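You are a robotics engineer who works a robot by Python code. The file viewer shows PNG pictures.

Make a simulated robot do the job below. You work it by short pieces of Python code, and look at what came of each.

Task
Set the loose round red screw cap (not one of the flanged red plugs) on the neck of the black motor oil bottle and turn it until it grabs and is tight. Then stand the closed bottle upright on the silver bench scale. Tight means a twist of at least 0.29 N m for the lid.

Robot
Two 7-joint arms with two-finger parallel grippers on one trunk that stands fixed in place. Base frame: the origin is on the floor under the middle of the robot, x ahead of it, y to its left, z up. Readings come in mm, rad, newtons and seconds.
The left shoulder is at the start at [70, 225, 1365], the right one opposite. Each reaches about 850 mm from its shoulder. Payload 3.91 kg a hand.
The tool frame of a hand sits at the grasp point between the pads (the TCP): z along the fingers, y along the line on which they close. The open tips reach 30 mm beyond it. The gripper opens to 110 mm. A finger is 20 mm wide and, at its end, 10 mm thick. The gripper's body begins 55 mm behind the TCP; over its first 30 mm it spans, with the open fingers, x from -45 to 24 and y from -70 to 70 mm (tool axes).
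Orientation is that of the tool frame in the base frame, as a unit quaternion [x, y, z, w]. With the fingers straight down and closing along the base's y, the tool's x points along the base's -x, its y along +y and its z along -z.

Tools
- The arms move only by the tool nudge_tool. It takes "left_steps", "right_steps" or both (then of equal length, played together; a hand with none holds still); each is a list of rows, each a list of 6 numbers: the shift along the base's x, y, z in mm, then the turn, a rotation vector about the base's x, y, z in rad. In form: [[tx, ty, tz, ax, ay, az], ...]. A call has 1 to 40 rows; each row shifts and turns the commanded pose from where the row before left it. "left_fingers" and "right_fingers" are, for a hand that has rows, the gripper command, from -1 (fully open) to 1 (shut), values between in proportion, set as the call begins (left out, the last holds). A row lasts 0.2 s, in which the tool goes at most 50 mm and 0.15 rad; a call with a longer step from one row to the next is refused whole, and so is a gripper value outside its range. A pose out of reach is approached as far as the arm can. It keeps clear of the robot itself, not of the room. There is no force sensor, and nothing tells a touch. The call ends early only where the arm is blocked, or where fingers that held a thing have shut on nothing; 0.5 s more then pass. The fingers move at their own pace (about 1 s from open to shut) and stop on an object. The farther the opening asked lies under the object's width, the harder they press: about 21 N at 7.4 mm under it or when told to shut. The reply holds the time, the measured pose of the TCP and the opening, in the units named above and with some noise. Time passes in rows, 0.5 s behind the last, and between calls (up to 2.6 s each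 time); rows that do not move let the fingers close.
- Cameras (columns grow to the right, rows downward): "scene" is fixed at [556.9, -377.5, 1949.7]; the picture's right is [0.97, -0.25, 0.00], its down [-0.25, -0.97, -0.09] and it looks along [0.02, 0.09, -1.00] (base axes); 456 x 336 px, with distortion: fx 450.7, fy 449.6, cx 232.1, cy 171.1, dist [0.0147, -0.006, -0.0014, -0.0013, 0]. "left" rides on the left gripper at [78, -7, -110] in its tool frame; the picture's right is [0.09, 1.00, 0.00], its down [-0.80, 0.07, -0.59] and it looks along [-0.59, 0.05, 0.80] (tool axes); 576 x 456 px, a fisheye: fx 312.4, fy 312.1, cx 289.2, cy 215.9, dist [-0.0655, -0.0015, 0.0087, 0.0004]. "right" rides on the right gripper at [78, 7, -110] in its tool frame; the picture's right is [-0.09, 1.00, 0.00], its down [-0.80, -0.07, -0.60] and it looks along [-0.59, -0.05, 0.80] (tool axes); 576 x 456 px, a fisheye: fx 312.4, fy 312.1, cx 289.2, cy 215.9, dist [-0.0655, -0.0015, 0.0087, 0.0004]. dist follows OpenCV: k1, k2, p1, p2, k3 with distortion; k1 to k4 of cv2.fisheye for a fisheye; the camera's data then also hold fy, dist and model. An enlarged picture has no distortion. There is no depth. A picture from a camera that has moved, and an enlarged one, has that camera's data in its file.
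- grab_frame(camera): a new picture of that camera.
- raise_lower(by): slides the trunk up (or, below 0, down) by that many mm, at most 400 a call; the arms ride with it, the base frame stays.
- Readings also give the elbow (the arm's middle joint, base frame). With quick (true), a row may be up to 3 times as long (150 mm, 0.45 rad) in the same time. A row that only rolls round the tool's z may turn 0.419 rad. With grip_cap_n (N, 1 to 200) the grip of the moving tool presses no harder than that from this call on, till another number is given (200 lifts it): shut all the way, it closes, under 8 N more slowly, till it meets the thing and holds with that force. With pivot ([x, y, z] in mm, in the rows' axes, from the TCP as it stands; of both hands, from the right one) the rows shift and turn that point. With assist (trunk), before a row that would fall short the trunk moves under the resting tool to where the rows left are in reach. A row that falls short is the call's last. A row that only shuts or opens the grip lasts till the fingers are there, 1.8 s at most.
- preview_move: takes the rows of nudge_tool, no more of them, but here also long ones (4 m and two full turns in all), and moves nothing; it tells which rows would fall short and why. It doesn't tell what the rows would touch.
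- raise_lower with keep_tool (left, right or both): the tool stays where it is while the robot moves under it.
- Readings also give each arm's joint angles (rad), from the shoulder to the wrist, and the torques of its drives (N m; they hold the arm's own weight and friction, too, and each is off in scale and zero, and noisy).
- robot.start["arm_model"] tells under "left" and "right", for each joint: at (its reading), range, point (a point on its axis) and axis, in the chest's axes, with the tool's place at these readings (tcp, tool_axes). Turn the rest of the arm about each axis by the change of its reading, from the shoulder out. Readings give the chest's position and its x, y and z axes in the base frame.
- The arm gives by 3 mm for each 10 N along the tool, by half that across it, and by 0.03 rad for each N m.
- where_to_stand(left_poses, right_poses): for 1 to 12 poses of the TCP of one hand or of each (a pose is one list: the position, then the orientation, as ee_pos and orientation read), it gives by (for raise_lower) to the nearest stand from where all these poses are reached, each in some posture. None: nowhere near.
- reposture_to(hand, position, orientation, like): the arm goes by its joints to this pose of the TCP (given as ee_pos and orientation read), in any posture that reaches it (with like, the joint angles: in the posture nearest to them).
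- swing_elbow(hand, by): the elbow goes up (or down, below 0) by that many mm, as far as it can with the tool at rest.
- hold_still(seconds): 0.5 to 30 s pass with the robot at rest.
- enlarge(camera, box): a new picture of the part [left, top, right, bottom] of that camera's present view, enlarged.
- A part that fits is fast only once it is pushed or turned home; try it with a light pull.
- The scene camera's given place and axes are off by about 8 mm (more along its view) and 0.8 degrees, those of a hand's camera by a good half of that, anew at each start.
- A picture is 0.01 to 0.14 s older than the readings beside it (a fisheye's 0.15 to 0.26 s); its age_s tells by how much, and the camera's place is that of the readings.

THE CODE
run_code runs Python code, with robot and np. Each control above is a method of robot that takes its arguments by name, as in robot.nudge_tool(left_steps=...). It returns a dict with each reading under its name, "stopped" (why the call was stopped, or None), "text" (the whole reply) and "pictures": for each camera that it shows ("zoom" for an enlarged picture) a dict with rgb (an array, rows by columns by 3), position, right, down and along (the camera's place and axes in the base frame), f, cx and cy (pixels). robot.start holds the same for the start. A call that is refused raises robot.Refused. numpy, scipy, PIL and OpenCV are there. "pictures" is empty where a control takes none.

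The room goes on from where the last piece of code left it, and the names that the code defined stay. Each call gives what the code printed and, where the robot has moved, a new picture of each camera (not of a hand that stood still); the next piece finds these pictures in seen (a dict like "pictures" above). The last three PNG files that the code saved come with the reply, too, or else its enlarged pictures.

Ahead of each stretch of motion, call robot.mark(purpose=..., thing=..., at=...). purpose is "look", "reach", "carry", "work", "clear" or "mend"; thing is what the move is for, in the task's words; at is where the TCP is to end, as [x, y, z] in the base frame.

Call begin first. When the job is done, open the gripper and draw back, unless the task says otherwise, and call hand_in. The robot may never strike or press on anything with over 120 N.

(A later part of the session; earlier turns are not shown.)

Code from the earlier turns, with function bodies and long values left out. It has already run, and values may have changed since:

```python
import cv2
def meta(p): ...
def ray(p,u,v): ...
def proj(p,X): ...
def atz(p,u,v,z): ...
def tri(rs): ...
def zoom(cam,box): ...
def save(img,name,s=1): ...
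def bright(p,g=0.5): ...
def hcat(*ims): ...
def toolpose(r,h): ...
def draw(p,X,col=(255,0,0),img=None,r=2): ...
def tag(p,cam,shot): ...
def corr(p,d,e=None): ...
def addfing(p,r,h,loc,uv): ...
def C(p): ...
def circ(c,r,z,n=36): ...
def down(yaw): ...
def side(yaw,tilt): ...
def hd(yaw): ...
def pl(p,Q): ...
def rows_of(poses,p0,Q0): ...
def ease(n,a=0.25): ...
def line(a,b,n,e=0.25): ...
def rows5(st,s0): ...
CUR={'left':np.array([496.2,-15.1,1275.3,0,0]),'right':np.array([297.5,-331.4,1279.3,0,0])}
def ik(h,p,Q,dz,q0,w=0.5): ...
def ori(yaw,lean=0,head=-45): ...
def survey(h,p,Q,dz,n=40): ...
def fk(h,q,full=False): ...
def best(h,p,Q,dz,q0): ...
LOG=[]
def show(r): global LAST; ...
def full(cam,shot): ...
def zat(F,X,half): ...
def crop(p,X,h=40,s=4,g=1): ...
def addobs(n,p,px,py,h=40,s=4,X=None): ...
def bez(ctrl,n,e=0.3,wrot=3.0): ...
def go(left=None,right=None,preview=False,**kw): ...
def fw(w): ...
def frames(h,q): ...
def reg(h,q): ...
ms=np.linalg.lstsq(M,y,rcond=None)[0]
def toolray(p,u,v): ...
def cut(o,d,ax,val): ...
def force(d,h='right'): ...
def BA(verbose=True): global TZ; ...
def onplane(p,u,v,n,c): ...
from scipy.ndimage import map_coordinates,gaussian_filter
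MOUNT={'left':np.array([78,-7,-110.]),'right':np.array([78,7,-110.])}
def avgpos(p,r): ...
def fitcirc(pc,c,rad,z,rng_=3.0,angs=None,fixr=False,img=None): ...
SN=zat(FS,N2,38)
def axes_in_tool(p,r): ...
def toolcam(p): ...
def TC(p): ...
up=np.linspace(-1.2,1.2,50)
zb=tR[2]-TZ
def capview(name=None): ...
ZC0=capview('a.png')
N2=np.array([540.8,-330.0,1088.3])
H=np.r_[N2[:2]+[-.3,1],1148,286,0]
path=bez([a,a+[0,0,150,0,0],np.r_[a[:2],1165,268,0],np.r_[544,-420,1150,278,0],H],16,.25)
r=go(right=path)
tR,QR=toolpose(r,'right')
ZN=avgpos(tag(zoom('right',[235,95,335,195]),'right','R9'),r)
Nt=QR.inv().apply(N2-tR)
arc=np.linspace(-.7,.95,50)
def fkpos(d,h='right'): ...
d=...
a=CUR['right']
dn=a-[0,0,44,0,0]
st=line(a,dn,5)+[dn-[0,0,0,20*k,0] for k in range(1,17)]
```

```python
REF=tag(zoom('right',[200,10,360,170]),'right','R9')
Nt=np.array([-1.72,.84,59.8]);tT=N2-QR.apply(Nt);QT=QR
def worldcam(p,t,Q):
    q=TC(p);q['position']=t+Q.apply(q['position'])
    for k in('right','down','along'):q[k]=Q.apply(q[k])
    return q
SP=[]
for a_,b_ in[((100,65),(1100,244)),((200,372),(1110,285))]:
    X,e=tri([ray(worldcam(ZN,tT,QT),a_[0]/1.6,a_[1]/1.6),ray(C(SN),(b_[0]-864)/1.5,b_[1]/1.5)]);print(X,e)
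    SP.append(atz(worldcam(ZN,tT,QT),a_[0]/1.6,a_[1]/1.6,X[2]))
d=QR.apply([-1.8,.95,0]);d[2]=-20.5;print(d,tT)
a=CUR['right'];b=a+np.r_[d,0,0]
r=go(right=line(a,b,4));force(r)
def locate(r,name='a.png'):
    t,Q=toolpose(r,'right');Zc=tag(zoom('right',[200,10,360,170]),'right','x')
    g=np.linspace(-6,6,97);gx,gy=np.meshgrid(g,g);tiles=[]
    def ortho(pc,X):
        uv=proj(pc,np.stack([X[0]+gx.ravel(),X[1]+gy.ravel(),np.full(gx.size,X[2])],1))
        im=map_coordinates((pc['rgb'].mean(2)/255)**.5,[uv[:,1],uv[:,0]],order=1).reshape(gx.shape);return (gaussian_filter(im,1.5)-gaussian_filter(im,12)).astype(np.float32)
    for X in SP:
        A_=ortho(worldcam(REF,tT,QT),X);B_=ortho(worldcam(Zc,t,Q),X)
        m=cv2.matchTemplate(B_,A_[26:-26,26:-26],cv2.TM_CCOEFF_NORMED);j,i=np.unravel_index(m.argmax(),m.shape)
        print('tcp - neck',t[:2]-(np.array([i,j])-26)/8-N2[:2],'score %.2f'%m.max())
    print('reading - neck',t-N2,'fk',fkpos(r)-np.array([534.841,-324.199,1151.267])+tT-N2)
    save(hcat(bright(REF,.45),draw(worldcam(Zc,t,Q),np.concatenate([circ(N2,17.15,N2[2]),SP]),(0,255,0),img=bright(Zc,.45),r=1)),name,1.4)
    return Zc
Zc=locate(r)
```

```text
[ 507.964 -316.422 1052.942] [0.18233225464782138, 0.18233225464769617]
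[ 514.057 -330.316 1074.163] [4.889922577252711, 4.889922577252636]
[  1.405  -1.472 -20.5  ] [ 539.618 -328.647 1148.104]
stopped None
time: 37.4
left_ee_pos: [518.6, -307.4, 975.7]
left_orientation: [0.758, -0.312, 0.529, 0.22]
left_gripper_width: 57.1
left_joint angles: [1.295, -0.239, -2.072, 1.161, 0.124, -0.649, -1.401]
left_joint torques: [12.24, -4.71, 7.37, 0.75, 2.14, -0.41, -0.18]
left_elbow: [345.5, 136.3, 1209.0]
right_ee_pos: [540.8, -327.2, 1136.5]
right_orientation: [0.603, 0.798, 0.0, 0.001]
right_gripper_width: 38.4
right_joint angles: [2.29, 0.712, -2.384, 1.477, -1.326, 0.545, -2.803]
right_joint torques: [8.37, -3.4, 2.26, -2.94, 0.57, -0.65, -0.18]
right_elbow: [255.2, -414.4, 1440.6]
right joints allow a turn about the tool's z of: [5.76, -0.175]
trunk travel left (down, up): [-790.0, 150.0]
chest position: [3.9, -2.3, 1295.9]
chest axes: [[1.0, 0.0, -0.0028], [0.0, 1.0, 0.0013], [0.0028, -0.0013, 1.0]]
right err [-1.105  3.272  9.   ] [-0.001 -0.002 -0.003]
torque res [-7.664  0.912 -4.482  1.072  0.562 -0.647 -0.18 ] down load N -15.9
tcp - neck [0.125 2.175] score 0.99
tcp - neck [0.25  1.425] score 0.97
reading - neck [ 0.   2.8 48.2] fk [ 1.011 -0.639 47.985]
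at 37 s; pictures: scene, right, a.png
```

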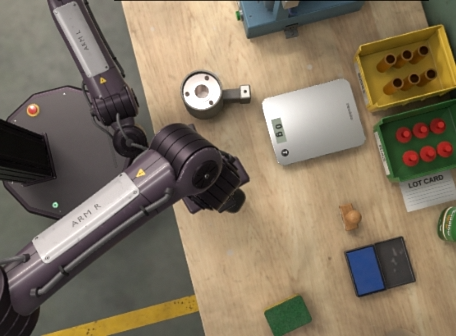

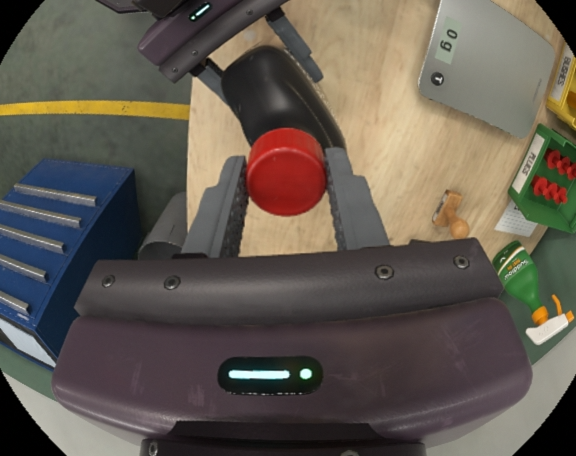

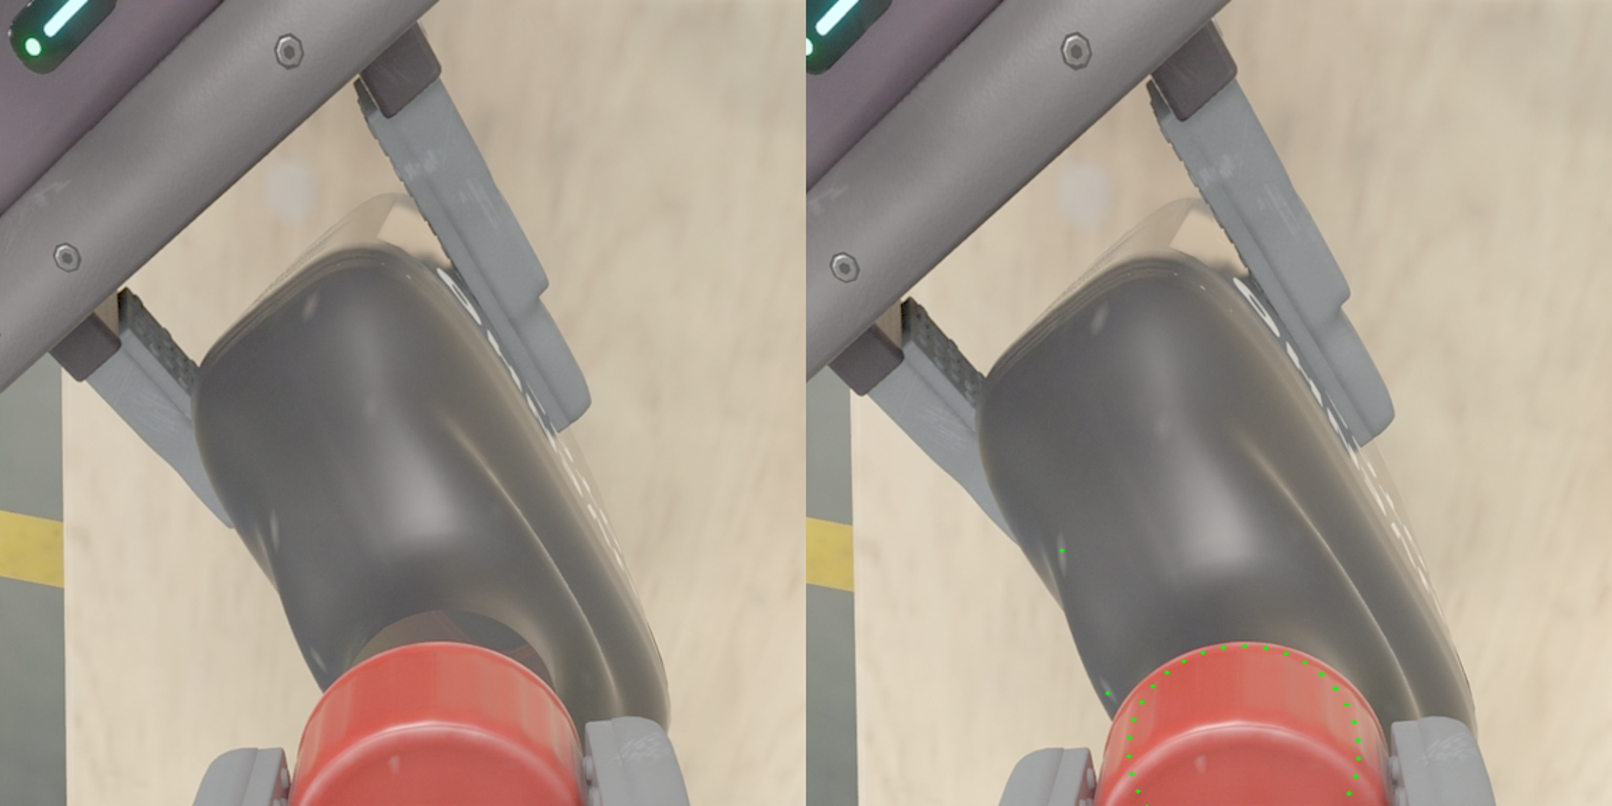

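```python
_=capview()
robot.mark(purpose='mend',thing='round red screw cap',at=[541,-330,1138])
r=go(right=line(CUR['right'],CUR['right']+[0,0,10.5,0,0],2));force(r)
Zc=locate(r);_=capview()
```

```text
cap in tool (array([ 0.641, -0.013, 34.082]), np.float64(19.87814851880248), np.float64(0.98)) (array([-0.282, -0.148, 14.682]), np.float64(18.80214254116708), np.float64(1.0))
stopped None
time: 38.3
left_ee_pos: [518.6, -307.4, 975.7]
left_orientation: [0.758, -0.312, 0.529, 0.22]
left_gripper_width: 57.1
left_joint angles: [1.299, -0.236, -2.073, 1.173, 0.127, -0.656, -1.403]
left_joint torques: [11.77, -4.16, 6.97, 0.18, 1.74, -0.32, -0.3]
left_elbow: [341.8, 137.3, 1206.2]
right_ee_pos: [540.9, -330.5, 1139.3]
right_orientation: [0.603, 0.798, 0.001, -0.002]
right_gripper_width: 38.4
right_joint angles: [2.3, 0.714, -2.386, 1.477, -1.337, 0.55, -2.812]
right_joint torques: [16.05, -4.73, 7.08, -4.33, -0.05, 0.02, -0.04]
right_elbow: [258.1, -410.8, 1440.9]
right joints allow a turn about the tool's z of: [5.76, -0.175]
trunk travel left (down, up): [-790.0, 150.0]
chest position: [5.7, -2.8, 1295.0]
chest axes: [[1.0, 0.0, -0.0044], [0.0, 1.0, 0.0022], [0.0044, -0.0022, 1.0]]
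right err [-1.005 -0.028  1.3  ] [ 0.004  0.002 -0.003]
torque res [ 0.088 -0.338  0.348 -0.297 -0.055  0.023 -0.04 ] down load N 0.6
tcp - neck [1.975 0.125] score 0.99
tcp - neck [1.475 0.375] score 0.99
reading - neck [ 0.1 -0.5 51. ] fk [ 0.978 -2.856 49.967]
cap in tool (array([ 0.635, -0.009, 34.082]), np.float64(19.862686834017016), np.float64(0.98)) (array([-0.317, -0.158, 14.682]), np.float64(18.78881849244406), np.float64(1.0))
at 38 s; pictures: scene, right, a.png
```

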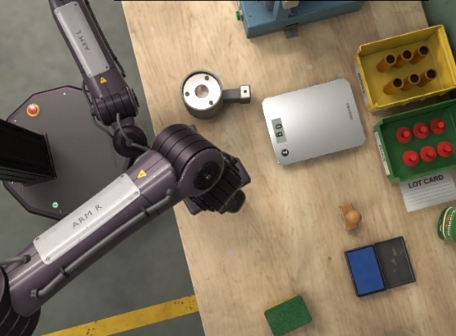

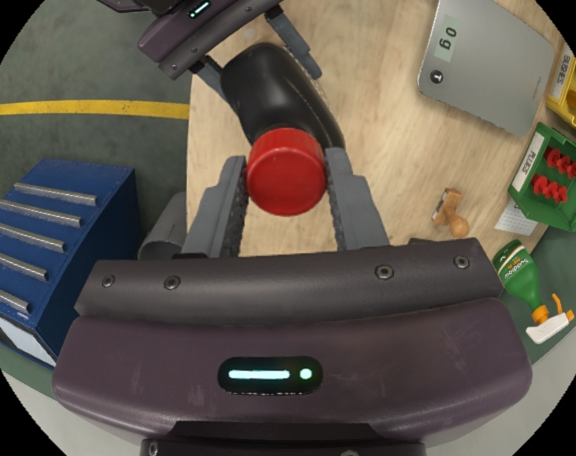

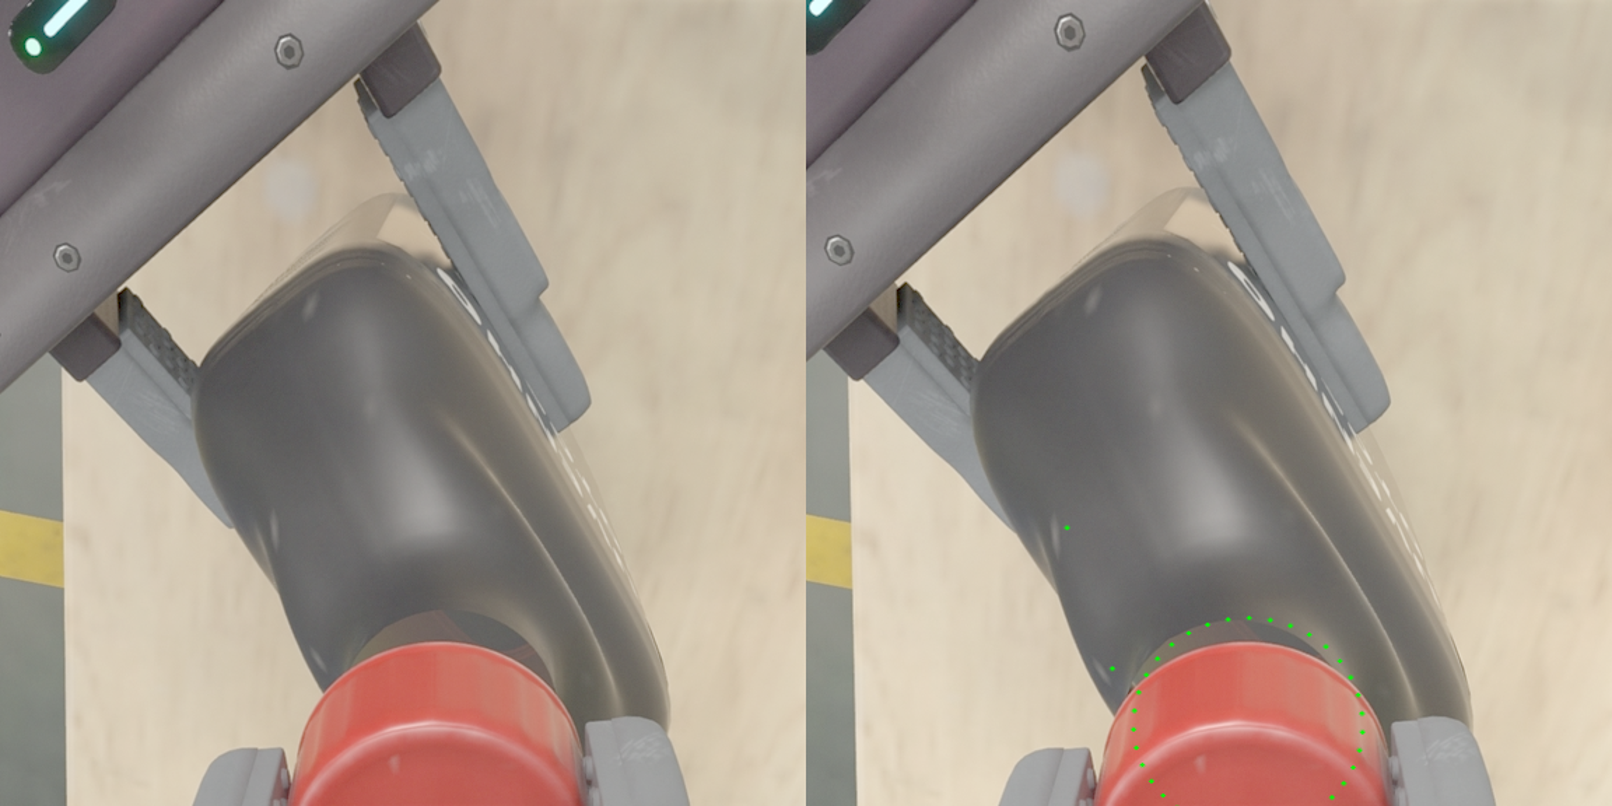

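```python
def rim(r,c0=(0,0),arc=np.linspace(-.6,.7,40),z=None):
    t,Q=toolpose(r,'right');Zn=tag(zoom('right',[235,95,335,195]),'right','x')
    if z is None: z=((t[2]-N2[2])+(fkpos(r)[2]-1151.267+tT[2]-N2[2]))/2
    c,_,inl=fitcirc(TC(Zn),c0,17.15,z,1,arc,fixr=True);print('neck in tool',c,inl,'-> base',Q.apply([c[0],c[1],0]))
    save(draw(TC(Zn),circ(c,17.15,z),(0,255,0),img=bright(Zn,.45),r=1),'b.png',1.3);return c
c=rim(LAST,(0,-1.3))
tR,QR=toolpose(LAST,'right');d=QR.apply([c[0]-.1,c[1]+.1,0]);d[2]=0
r=go(right=[CUR['right']+np.r_[d,0,0]]);force(r)
Zc=locate(r);c=rim(r)
```

```text
neck in tool [ 0.279 -1.595 50.483] 0.95 -> base [-1.611 -0.167  0.003]
stopped None
time: 38.9
left_ee_pos: [518.6, -307.4, 975.7]
left_orientation: [0.758, -0.312, 0.529, 0.22]
left_gripper_width: 57.1
left_joint angles: [1.299, -0.236, -2.073, 1.173, 0.127, -0.656, -1.403]
left_joint torques: [12.14, -3.42, 7.67, 0.46, 1.82, -0.22, -0.27]
left_elbow: [344.2, 135.8, 1211.9]
right_ee_pos: [539.0, -331.7, 1138.1]
right_orientation: [0.603, 0.798, 0.001, -0.002]
right_gripper_width: 38.4
right_joint angles: [2.3, 0.719, -2.386, 1.484, -1.337, 0.546, -2.81]
right_joint torques: [15.7, -5.85, 7.14, -4.71, 0.0, 0.2, -0.04]
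right_elbow: [255.4, -412.9, 1441.4]
right joints allow a turn about the tool's z of: [5.76, -0.175]
trunk travel left (down, up): [-790.0, 150.0]
chest position: [5.8, -2.8, 1295.1]
chest axes: [[1.0, 0.0, -0.0045], [0.0, 1.0, 0.0023], [0.0045, -0.0023, 1.0]]
right err [-1.418 -0.992  0.1  ] [ 0.004  0.002 -0.003]
torque res [-0.214 -1.431  0.385 -0.704 -0.003  0.203 -0.04 ] down load N 0.7
tcp - neck [ 0.325 -0.575] score 0.99
tcp - neck [ 0.075 -0.575] score 0.99
reading - neck [-1.8 -1.7 49.8] fk [-0.527 -3.27  48.506]
neck in tool [ 0.641 -0.133 49.153] 0.975 -> base [-0.303  0.58   0.003]
at 39 s; pictures: scene, a.png, b.png
```

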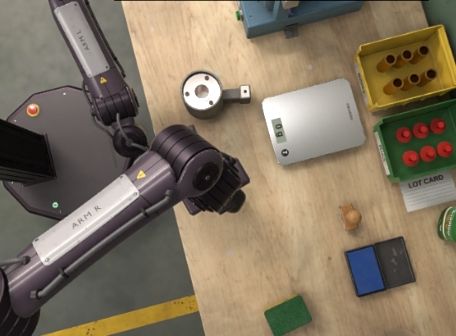

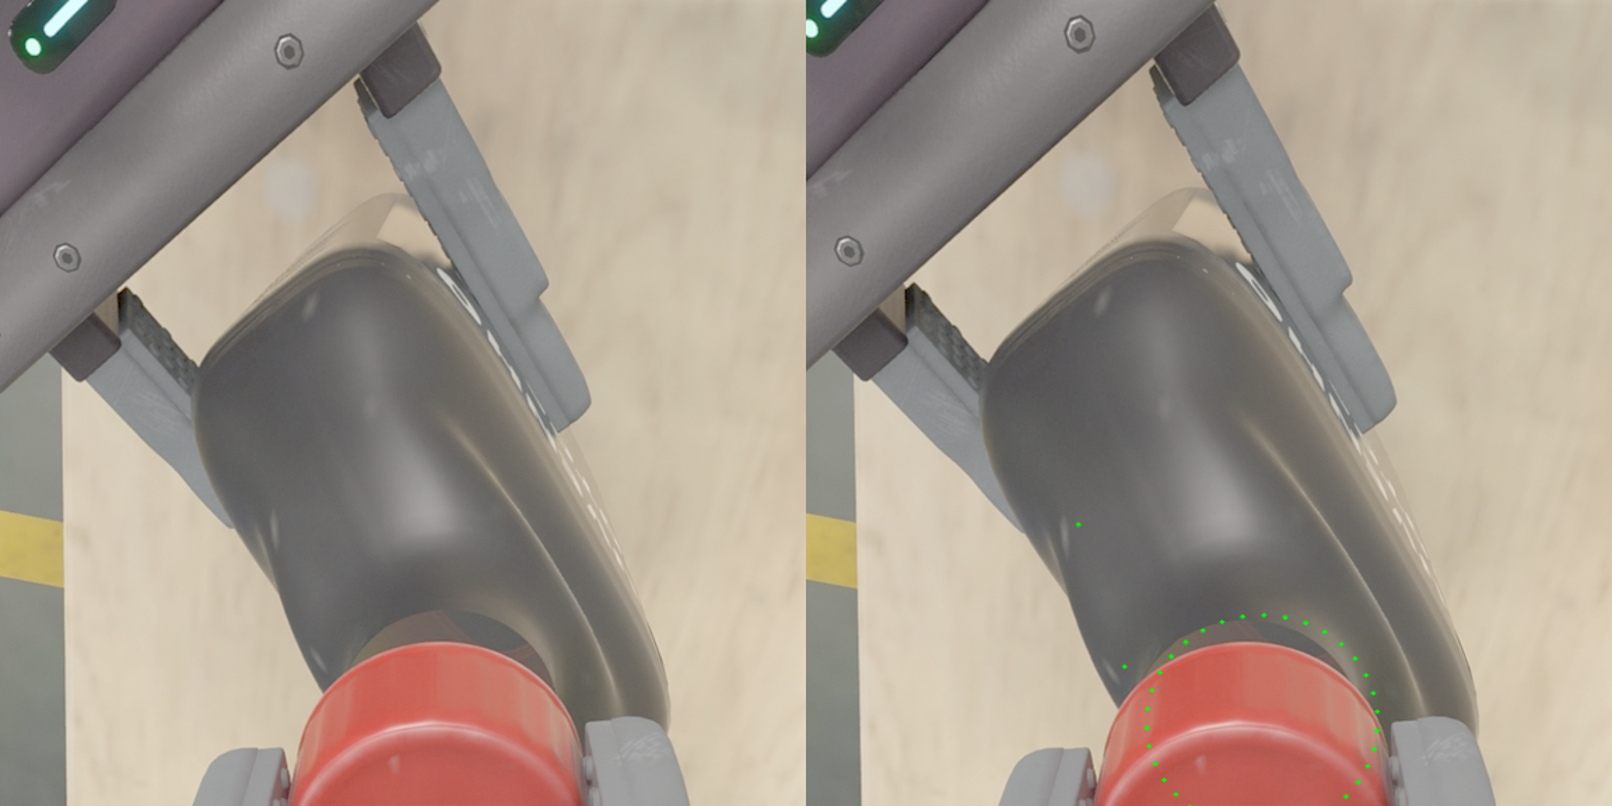

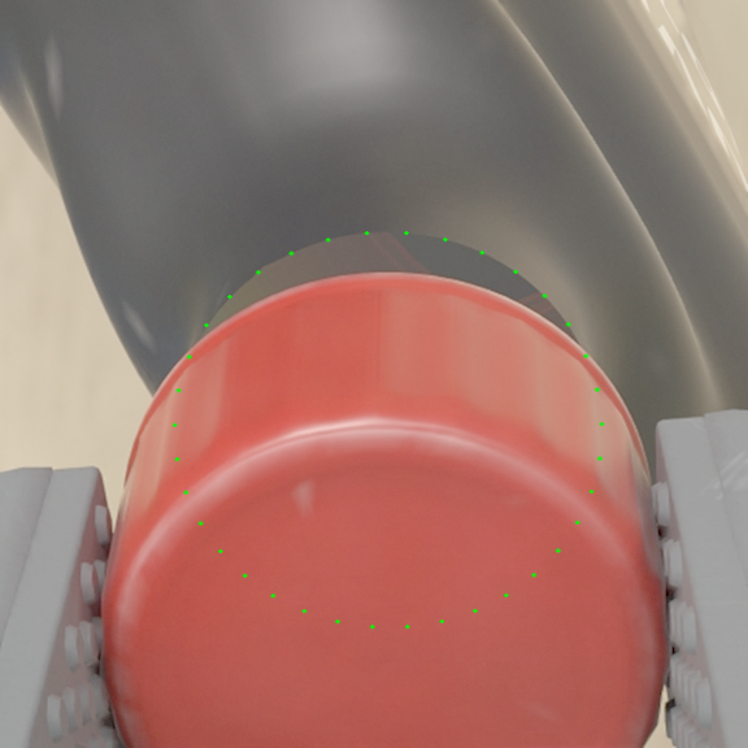

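```python
robot.mark(purpose='carry',thing='round red screw cap',at=[540,-330,1120])
r=go(right=line(CUR['right'],CUR['right']+[0,0,-5.5,0,0],3));force(r)
Zc=locate(r)
```

```text
stopped None
time: 39.7
left_ee_pos: [518.6, -307.4, 975.7]
left_orientation: [0.758, -0.312, 0.529, 0.219]
left_gripper_width: 57.1
left_joint angles: [1.297, -0.236, -2.073, 1.169, 0.126, -0.654, -1.401]
left_joint torques: [11.98, -4.55, 7.67, 0.62, 1.88, -0.28, -0.29]
left_elbow: [344.2, 136.8, 1209.1]
right_ee_pos: [538.8, -331.8, 1136.5]
right_orientation: [0.603, 0.797, 0.002, 0.001]
right_gripper_width: 38.4
right_joint angles: [2.297, 0.724, -2.382, 1.489, -1.33, 0.538, -2.803]
right_joint torques: [12.74, -4.95, 5.45, -3.81, 0.51, 0.0, -0.13]
right_elbow: [253.9, -416.8, 1442.1]
right joints allow a turn about the tool's z of: [5.76, -0.175]
trunk travel left (down, up): [-790.0, 150.0]
chest position: [4.7, -2.6, 1295.8]
chest axes: [[1.0, -0.0001, -0.0038], [0.0001, 1.0, 0.0021], [0.0038, -0.0021, 1.0]]
right err [-1.618 -1.092  4.   ] [ 0.002 -0.004 -0.004]
torque res [-3.158 -0.529 -1.346  0.164  0.499  0.004 -0.13 ] down load N -5.8
tcp - neck [-1.875 -0.3  ] score 0.99
tcp - neck [-1.25 -1.3 ] score 0.97
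reading - neck [-2.  -1.8 48.2] fk [-0.725 -2.368 48.107]
at 40 s; pictures: scene, a.png
```

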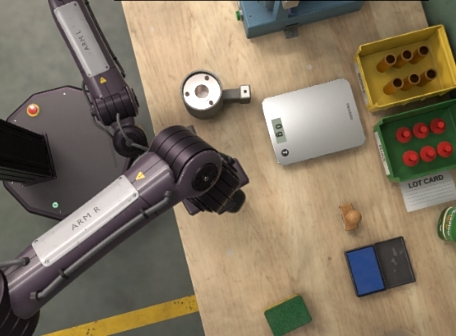

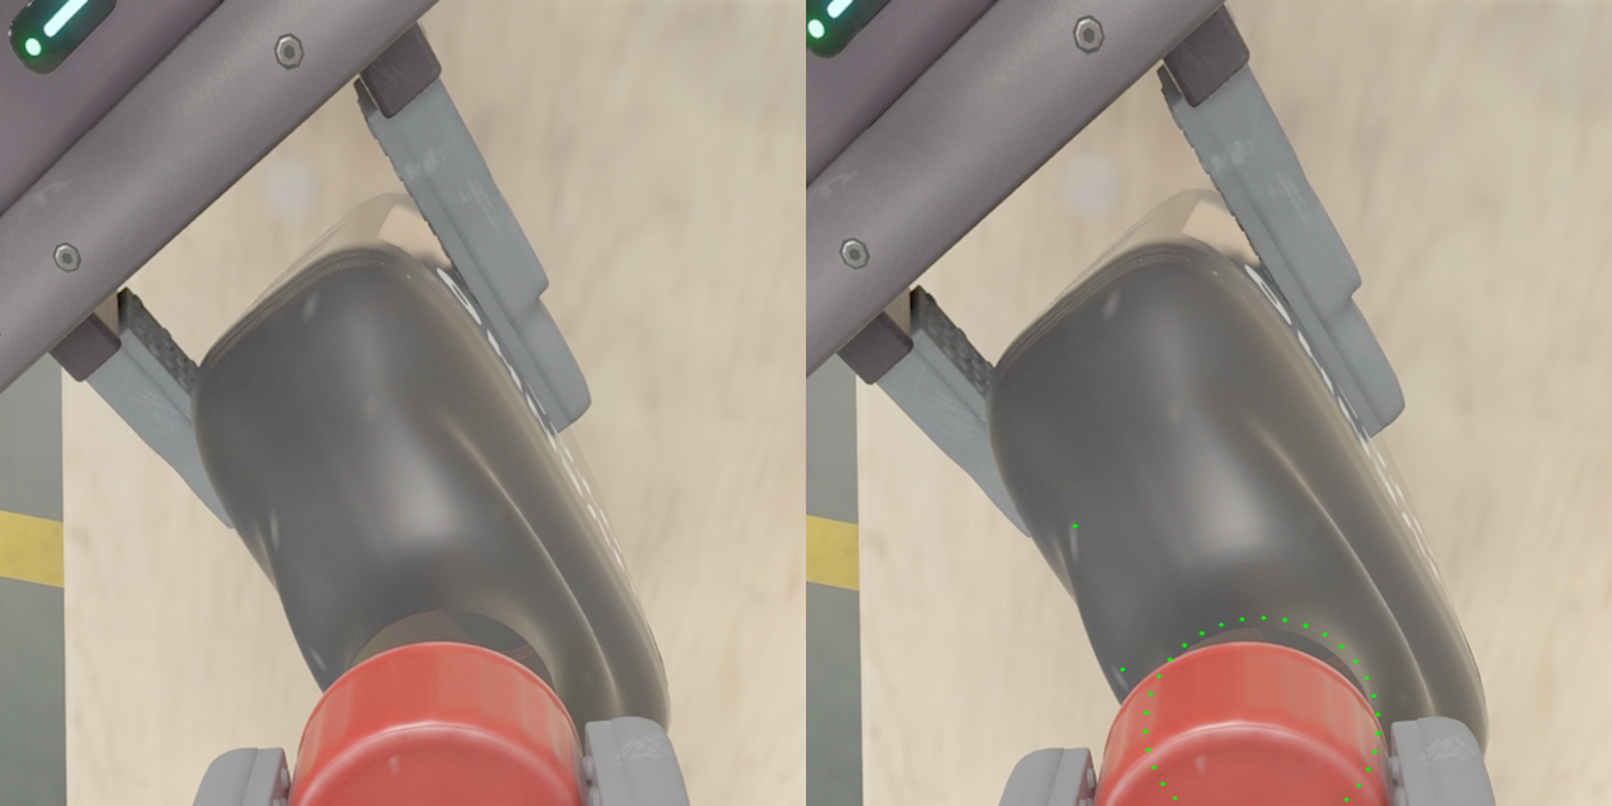

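```python
c=rim(LAST,(-.3,1.3),np.linspace(-.35,.65,40))
def wrench(d,h='right'):
    q=d[h+'_joint angles'];P,A,t=frames(h,q);res=d[h+'_joint torques']-reg(h,q)@ms-np.array([-.1,-.5,.35,-.4,0,.08,-.05])
    X=t+[0,0,-.035];J=np.array([np.cross(A[i],X-P[i]) for i in range(7)]);w=1/np.array([.5,.5,.3,.3,.1,.1,.05])
    F=-np.linalg.lstsq(J*w[:,None],res*w,rcond=None)[0];print('force on cap',F.round(1),'twist %.2f'%res[6])
for d in LOG[-5:]: wrench(d)
```

```text
neck in tool [-0.168  1.573 48.154] 0.95 -> base [1.559 0.266 0.007]
force on cap [-0.4 -0.1  0.6] twist -0.01
force on cap [-3.8  1.8 18.4] twist -0.13
force on cap [ 0.1  0.2 -0.2] twist 0.01
force on cap [ 0.2 -0.3 -0.4] twist 0.01
force on cap [-1.9 -0.5  7.6] twist -0.08
at 40 s; pictures: b.png
```

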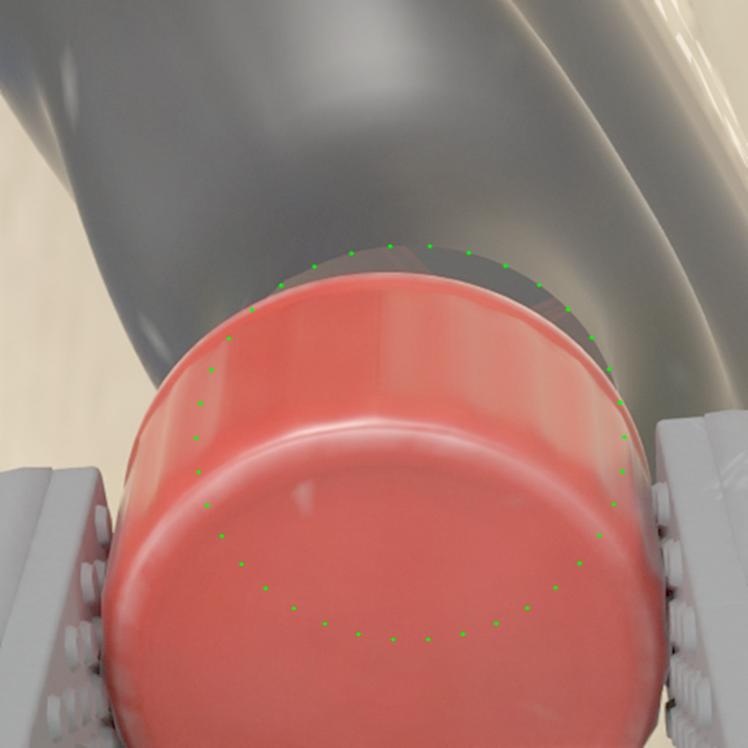

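```python
robot.mark(purpose='work',thing='round red screw cap',at=[540,-330,1125])
r=go(right=line(CUR['right'],CUR['right']+[1.1,.2,0,-10,0],3));wrench(r)
Zc=locate(r);c=rim(r,(0,.3),np.linspace(-.45,.55,40))
```

```text
stopped None
time: 40.7
left_ee_pos: [518.6, -307.4, 975.7]
left_orientation: [0.758, -0.312, 0.529, 0.22]
left_gripper_width: 57.1
left_joint angles: [1.299, -0.236, -2.073, 1.173, 0.126, -0.656, -1.403]
left_joint torques: [11.74, -3.63, 7.1, 0.41, 2.12, -0.5, -0.3]
left_elbow: [344.2, 136.8, 1209.1]
right_ee_pos: [539.6, -329.6, 1132.6]
right_orientation: [0.669, 0.744, 0.0, -0.001]
right_gripper_width: 38.4
right_joint angles: [2.274, 0.73, -2.356, 1.48, -1.347, 0.524, -2.642]
right_joint torques: [15.34, -5.19, 7.33, -4.33, 0.0, 0.15, -0.06]
right_elbow: [256.5, -415.0, 1438.0]
right joints allow a turn about the tool's z of: [5.585, -0.349]
trunk travel left (down, up): [-790.0, 150.0]
chest position: [6.2, -2.2, 1294.5]
chest axes: [[1.0, 0.0001, -0.0045], [-0.0001, 1.0, 0.0022], [0.0045, -0.0022, 1.0]]
right err [-1.918  0.908  0.1  ] [0.001 0.001 0.001]
force on cap [ 0.1 -0.3  0.3] twist -0.01
tcp - neck [ 0.55 -0.6 ] score 0.93
tcp - neck [ 0.675 -2.85 ] score 0.86
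reading - neck [-1.2  0.4 44.3] fk [ 0.95  -1.457 43.249]
neck in tool [-0.287 -0.27  43.775] 0.825 -> base [-0.238 -0.314 -0.   ]
at 41 s; pictures: scene, right, a.png, b.png
```

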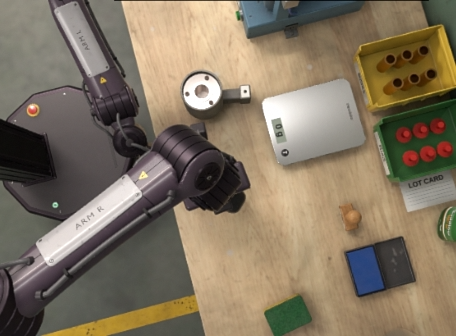

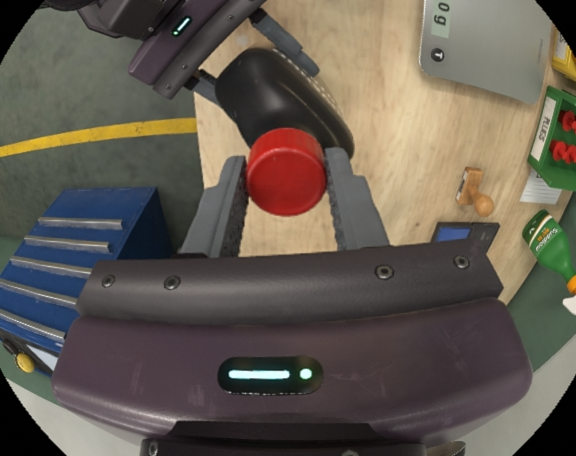

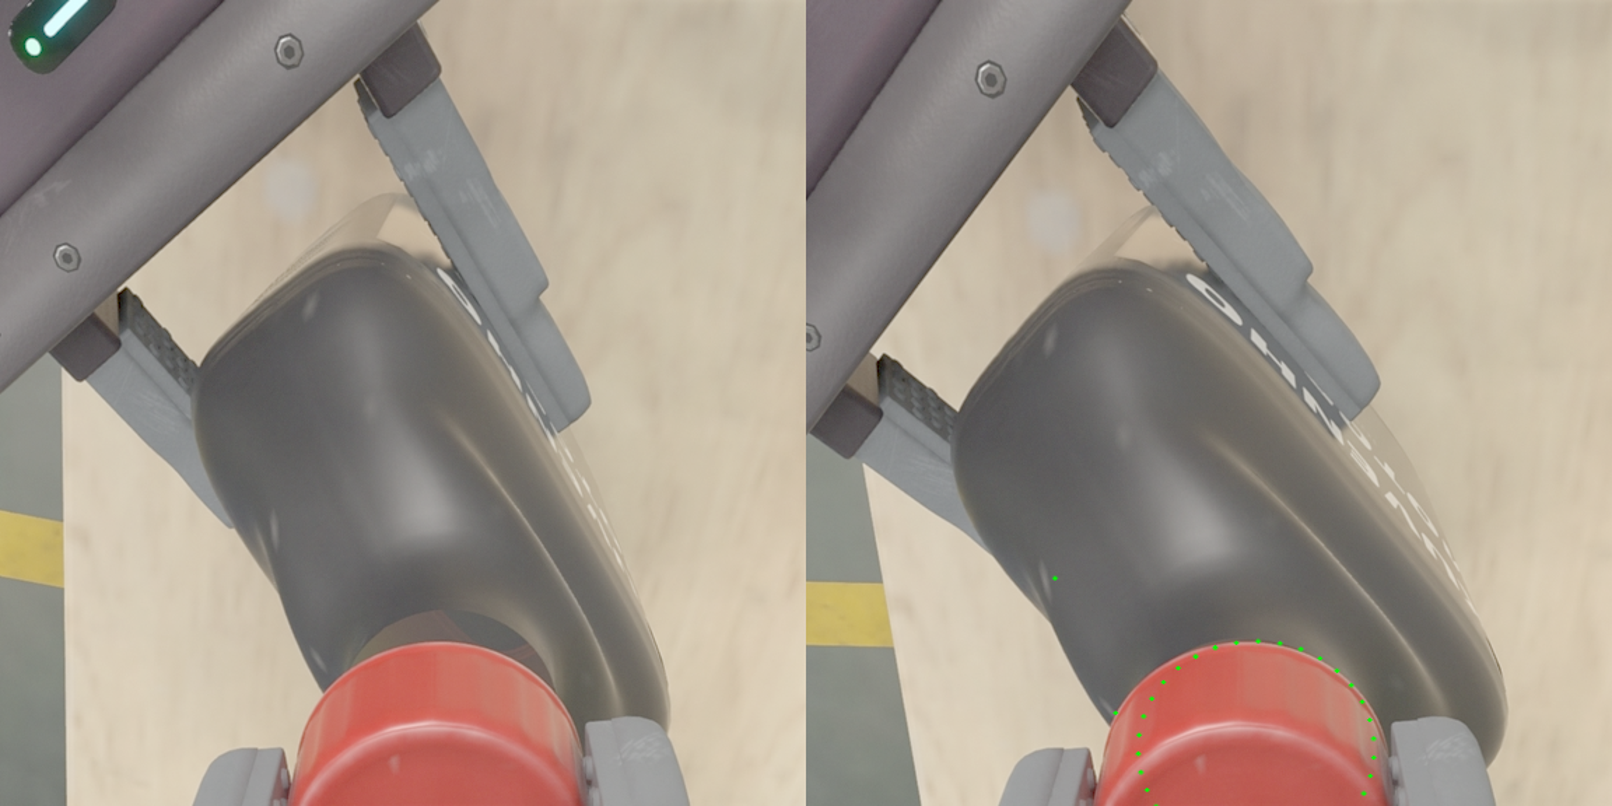

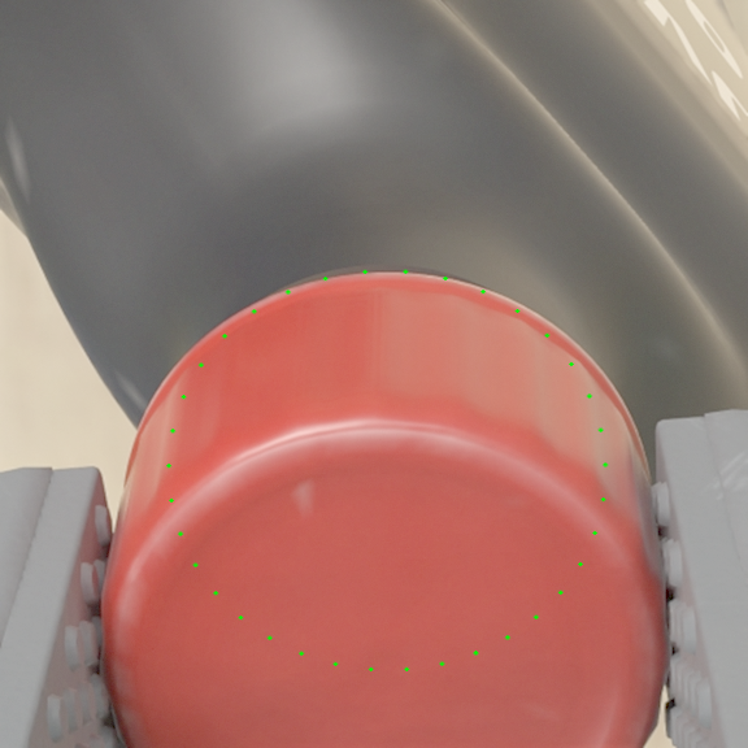

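```python
def show(r):
    global LAST
    LAST=r;LOG.append({k:v for k,v in r.items() if k!='pictures'})
    t,Q=toolpose(r,'right');x=Q.apply([1,0,0]);tl,Ql=toolpose(r,'left');zl=Ql.apply([0,0,1])
    print('t',r['time'],'stopped',r['stopped'],'R',t,'yaw %.1f'%((np.degrees(np.arctan2(x[1],x[0]))+180)%360),'w',r['right_gripper_width'],'q',r['right_joint angles'],'tau',r['right_joint torques'],'| L',tl,'head %.1f'%np.degrees(np.arctan2(zl[1],zl[0])),r['left_gripper_width'],r['left_joint torques'])
def wrench(d,h='right'):
    q=d[h+'_joint angles'];P,A,t=frames(h,q);res=d[h+'_joint torques']-reg(h,q)@ms-np.array([-.1,-.5,.35,-.4,0,.08,-.05])
    X=t+[0,0,-.035];J=np.array([np.cross(A[i],X-P[i]) for i in range(7)]);w=1/np.array([.5,.5,.3,.3,.1,.1,.05])
    J=np.c_[J,-A[:,2]];s=np.linalg.lstsq(J*w[:,None],res*w,rcond=None)[0];print('force on cap',(-s[:3]).round(1),'cw twist %.2f'%res[6]);return -s[:3],res[6]
robot.mark(purpose='carry',thing='round red screw cap',at=[540,-330,1120])
for dz in(6,5,5,4):
    r=go(right=line(CUR['right'],CUR['right']+[0,0,-dz,0,0],2));F,tw=wrench(r)
    if F[2]>3.5:break
_=capview('a.png')
```

```text
t 41.6 stopped None R [ 540.7 -329.4 1127.6] yaw 276.1 w 38.4 q [2.262, 0.733, -2.356, 1.484, -1.337, 0.515, -2.635] tau [16.12, -4.34, 7.41, -3.93, 0.04, -0.04, -0.01] | L [ 518.6 -307.4  975.7] head -45.0 57.1 [11.93, -4.05, 6.91, -0.4, 1.96, -0.45, -0.26]
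right err [-0.818  1.108  1.1  ] [0.001 0.001 0.001]
force on cap [-0.3  0.1  0.1] cw twist 0.04
t 42.4 stopped None R [ 540.3 -329.6 1121.9] yaw 276.1 w 38.4 q [2.251, 0.733, -2.356, 1.48, -1.328, 0.51, -2.635] tau [16.2, -5.3, 7.25, -4.97, 0.38, -0.04, -0.09] | L [ 518.6 -307.5  975.6] head -45.0 57.1 [12.05, -3.6, 8.19, 0.52, 1.89, -0.17, -0.21]
right err [-1.218  0.908  0.4  ] [0.001 0.004 0.001]
force on cap [-1.6 -0.   0.1] cw twist -0.04
t 43.0 stopped None R [ 540.8 -330.3 1120.2] yaw 276.1 w 38.4 q [2.248, 0.737, -2.354, 1.484, -1.325, 0.504, -2.632] tau [12.87, -4.84, 6.55, -3.03, 0.64, 0.04, 0.0] | L [ 518.5 -307.4  975.6] head -45.1 57.1 [12.35, -4.3, 7.45, 0.97, 2.04, -0.09, -0.26]
right err [-0.718  0.208  3.7  ] [0.003 0.    0.001]
force on cap [-2.  -1.5  7.2] cw twist 0.05
cap in tool (array([ 0.572, -0.04 , 34.082]), np.float64(19.928834830741277), np.float64(1.0)) (array([-0.271, -0.166, 14.682]), np.float64(18.8277821154349), np.float64(1.0))
at 43 s; pictures: scene, right, a.png
```

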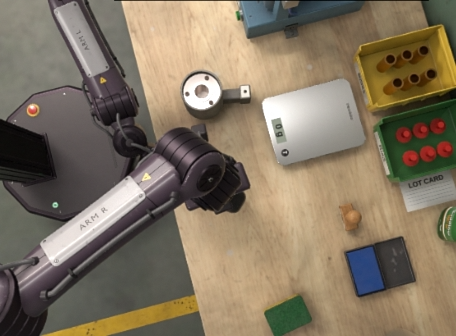

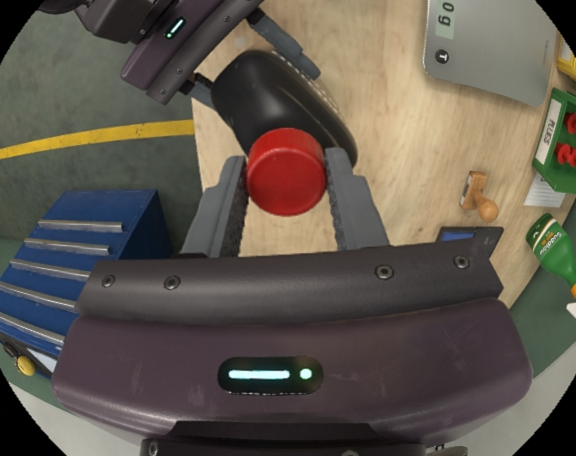

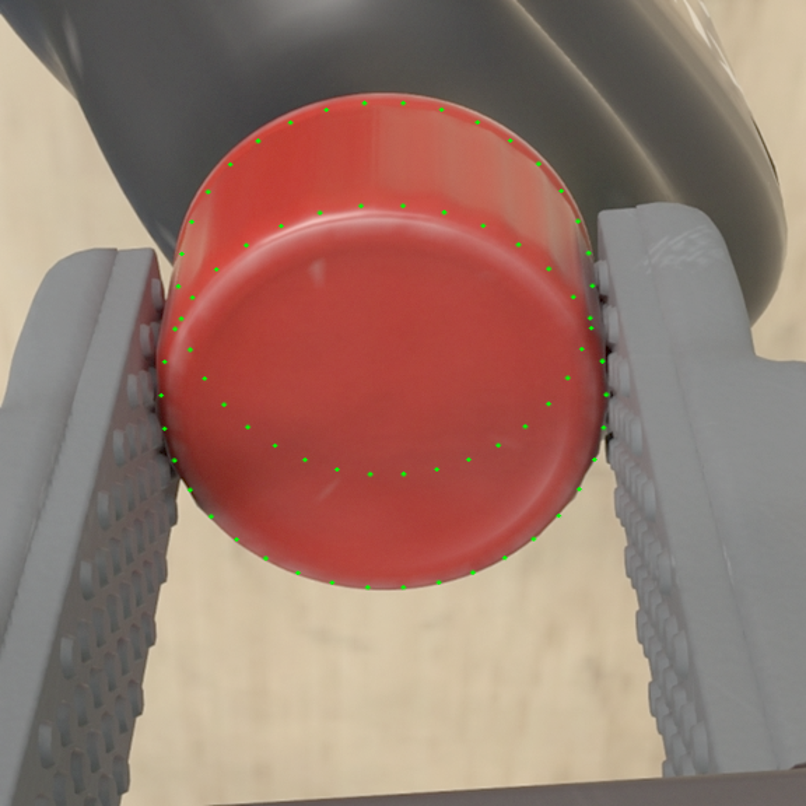

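```python
def polar(Zc):
    a=np.radians(np.arange(0,360,.5));rr=np.arange(6,15,.15);A_,R_=np.meshgrid(a,rr)
    uv=proj(TC(Zc),np.stack([(R_*np.cos(A_)).ravel(),(R_*np.sin(A_)).ravel(),np.full(A_.size,13.3)],1))
    im=Zc['rgb'][...,1:].mean(2).astype(float);im=gaussian_filter(im,2.5)-gaussian_filter(im,8)
    return map_coordinates(im,[uv[:,1],uv[:,0]],order=1).reshape(A_.shape)
P0=polar(ZC0)
def slip():
    Zc=tag(zoom('right',[220,120,360,250]),'right','x');P=polar(Zc)
    cc=np.fft.ifft(np.fft.fft(P,axis=1)*np.conj(np.fft.fft(P0,axis=1)),axis=1).real.sum(0)
    a=(cc.argmax()*.5+180)%360-180;print('cap angle in hand %.1f (score %.2f)'%(a,cc.max()/np.linalg.norm(P)/np.linalg.norm(P0)));return a,Zc
s0,_=slip()
robot.mark(purpose='work',thing='round red screw cap',at=[540,-330,1117])
ims=[]
for ang,n in((90,6),(90,6)):
    r=go(right=line(CUR['right'],CUR['right']+[0,0,-.5,-ang,0],n,.2));F,tw=wrench(r);s,Zc=slip();ims.append(bright(Zc,.6))
    if tw>.2 or abs(s-s0)>5 or np.linalg.norm(F[:2])>8:break
save(hcat(*ims),'a.png')
```

```text
cap angle in hand -3.5 (score 0.80)
t 44.6 stopped None R [ 540.1 -328.9 1118.9] yaw 186.2 w 38.4 q [2.169, 0.775, -2.22, 1.461, -1.415, 0.428, -1.098] tau [12.53, -3.59, 5.85, -3.56, 0.64, -0.48, -0.02] | L [ 518.8 -307.4  975.7] head -45.0 57.1 [12.16, -5.17, 7.86, 1.04, 2.18, -0.29, -0.24]
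right err [-1.418  1.608  2.9  ] [-0.004 -0.     0.003]
force on cap [-3.4  0.8  8.6] cw twist 0.03
cap angle in hand -3.5 (score 0.23)
t 46.2 stopped None R [ 540.8 -328.8 1118.2] yaw 96.1 w 38.4 q [2.166, 0.773, -2.218, 1.456, -1.419, 0.431, 0.471] tau [13.6, -2.82, 5.52, -3.82, 0.17, -0.87, 0.01] | L [ 518.6 -307.7  975.7] head -45.0 57.1 [12.26, -4.0, 7.83, 0.19, 1.81, -0.45, -0.03]
right err [-0.718  1.708  2.7  ] [-0.002  0.004  0.001]
force on cap [-2.8  3.1  6.8] cw twist 0.06
cap angle in hand -102.5 (score 0.26)
at 46 s; pictures: scene, right, a.png
```

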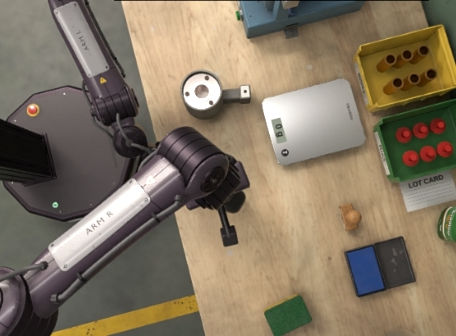

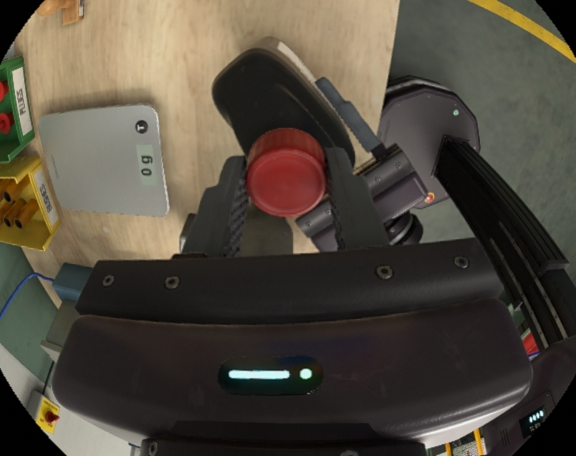

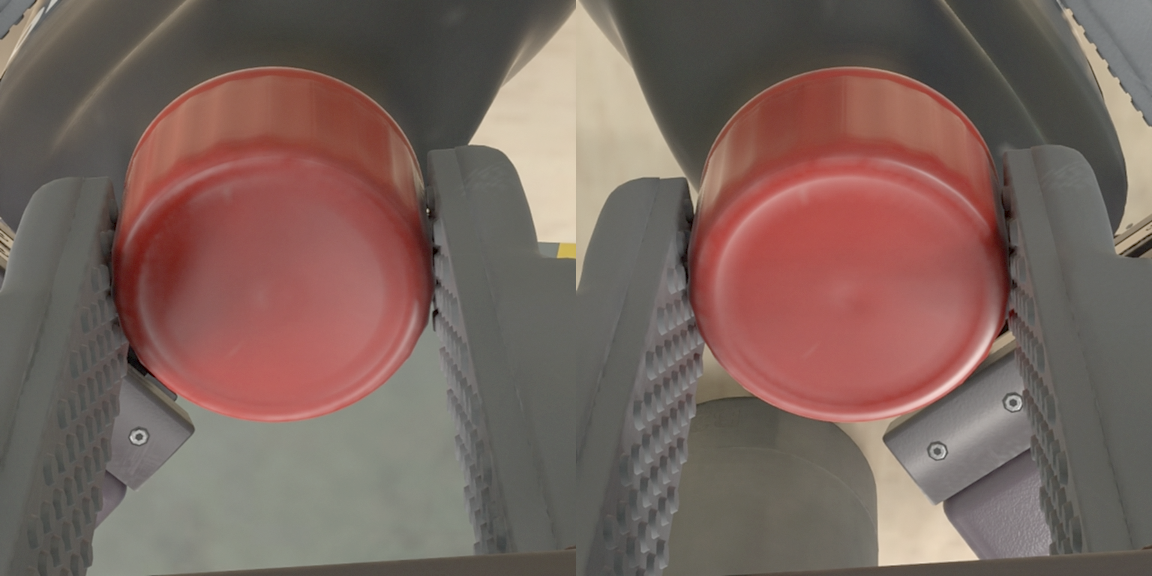

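```python
def slip(prev=-3.5,win=30):
    Zc=tag(zoom('right',[220,120,360,250]),'right','x');P=polar(Zc);T=np.where(P0>.3*P0.max()*.5,P0,0)
    cc=np.fft.ifft(np.fft.fft(P,axis=1)*np.conj(np.fft.fft(T,axis=1)),axis=1).real.sum(0)
    an=(np.arange(720)*.5+180)%360-180;cc=np.where(np.abs(an-prev)<win,cc,-1e9)
    a=an[cc.argmax()];print('cap angle in hand %.1f (score %.2f)'%(a,cc.max()/np.linalg.norm(P)/np.linalg.norm(T)));return a,Zc
ims=[]
for ang,n in((60,4),(30,3),(25,3),(22,3)):
    r=go(right=line(CUR['right'],CUR['right']+[0,0,-ang/150,-ang,0],n,.2))
    if r is None:break
    F,tw=wrench(r);s,Zc=slip();ims.append(bright(Zc,.6))
    if tw>.17 or abs(s-s0)>5 or np.linalg.norm(F[:2])>8:break
save(hcat(*ims[-3:]),'a.png')
```

```text
t 47.3 stopped None R [ 539.9 -328.7 1117.9] yaw 36.3 w 38.4 q [2.175, 0.771, -2.232, 1.457, -1.407, 0.442, 1.52] tau [14.86, -4.15, 6.89, -4.15, 0.23, -0.6, -0.09] | L [ 519.  -308.3  974.6] head -45.1 57.1 [13.0, -2.89, 7.84, 0.37, 2.22, -0.35, -0.03]
right err [-1.618  1.808  2.8  ] [0.003 0.003 0.004]
force on cap [-2.3  1.9  2.9] cw twist -0.04
cap angle in hand -3.5 (score 0.21)
t 48.3 stopped None R [ 540.1 -329.2 1117.9] yaw 7.1 w 38.4 q [2.18, 0.773, -2.243, 1.466, -1.396, 0.443, 2.033] tau [13.63, -3.51, 6.7, -3.27, -0.06, -0.03, 0.5] | L [ 519.  -308.2  974.6] head -45.7 57.1 [12.41, -2.42, 8.17, -0.05, 2.09, -0.77, 0.06]
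right err [-1.418  1.308  3.   ] [0.006 0.    0.019]
force on cap [-0.7 -0.3  4.8] cw twist 0.55
cap angle in hand -3.5 (score 0.21)
at 48 s; pictures: scene, right, a.png
```

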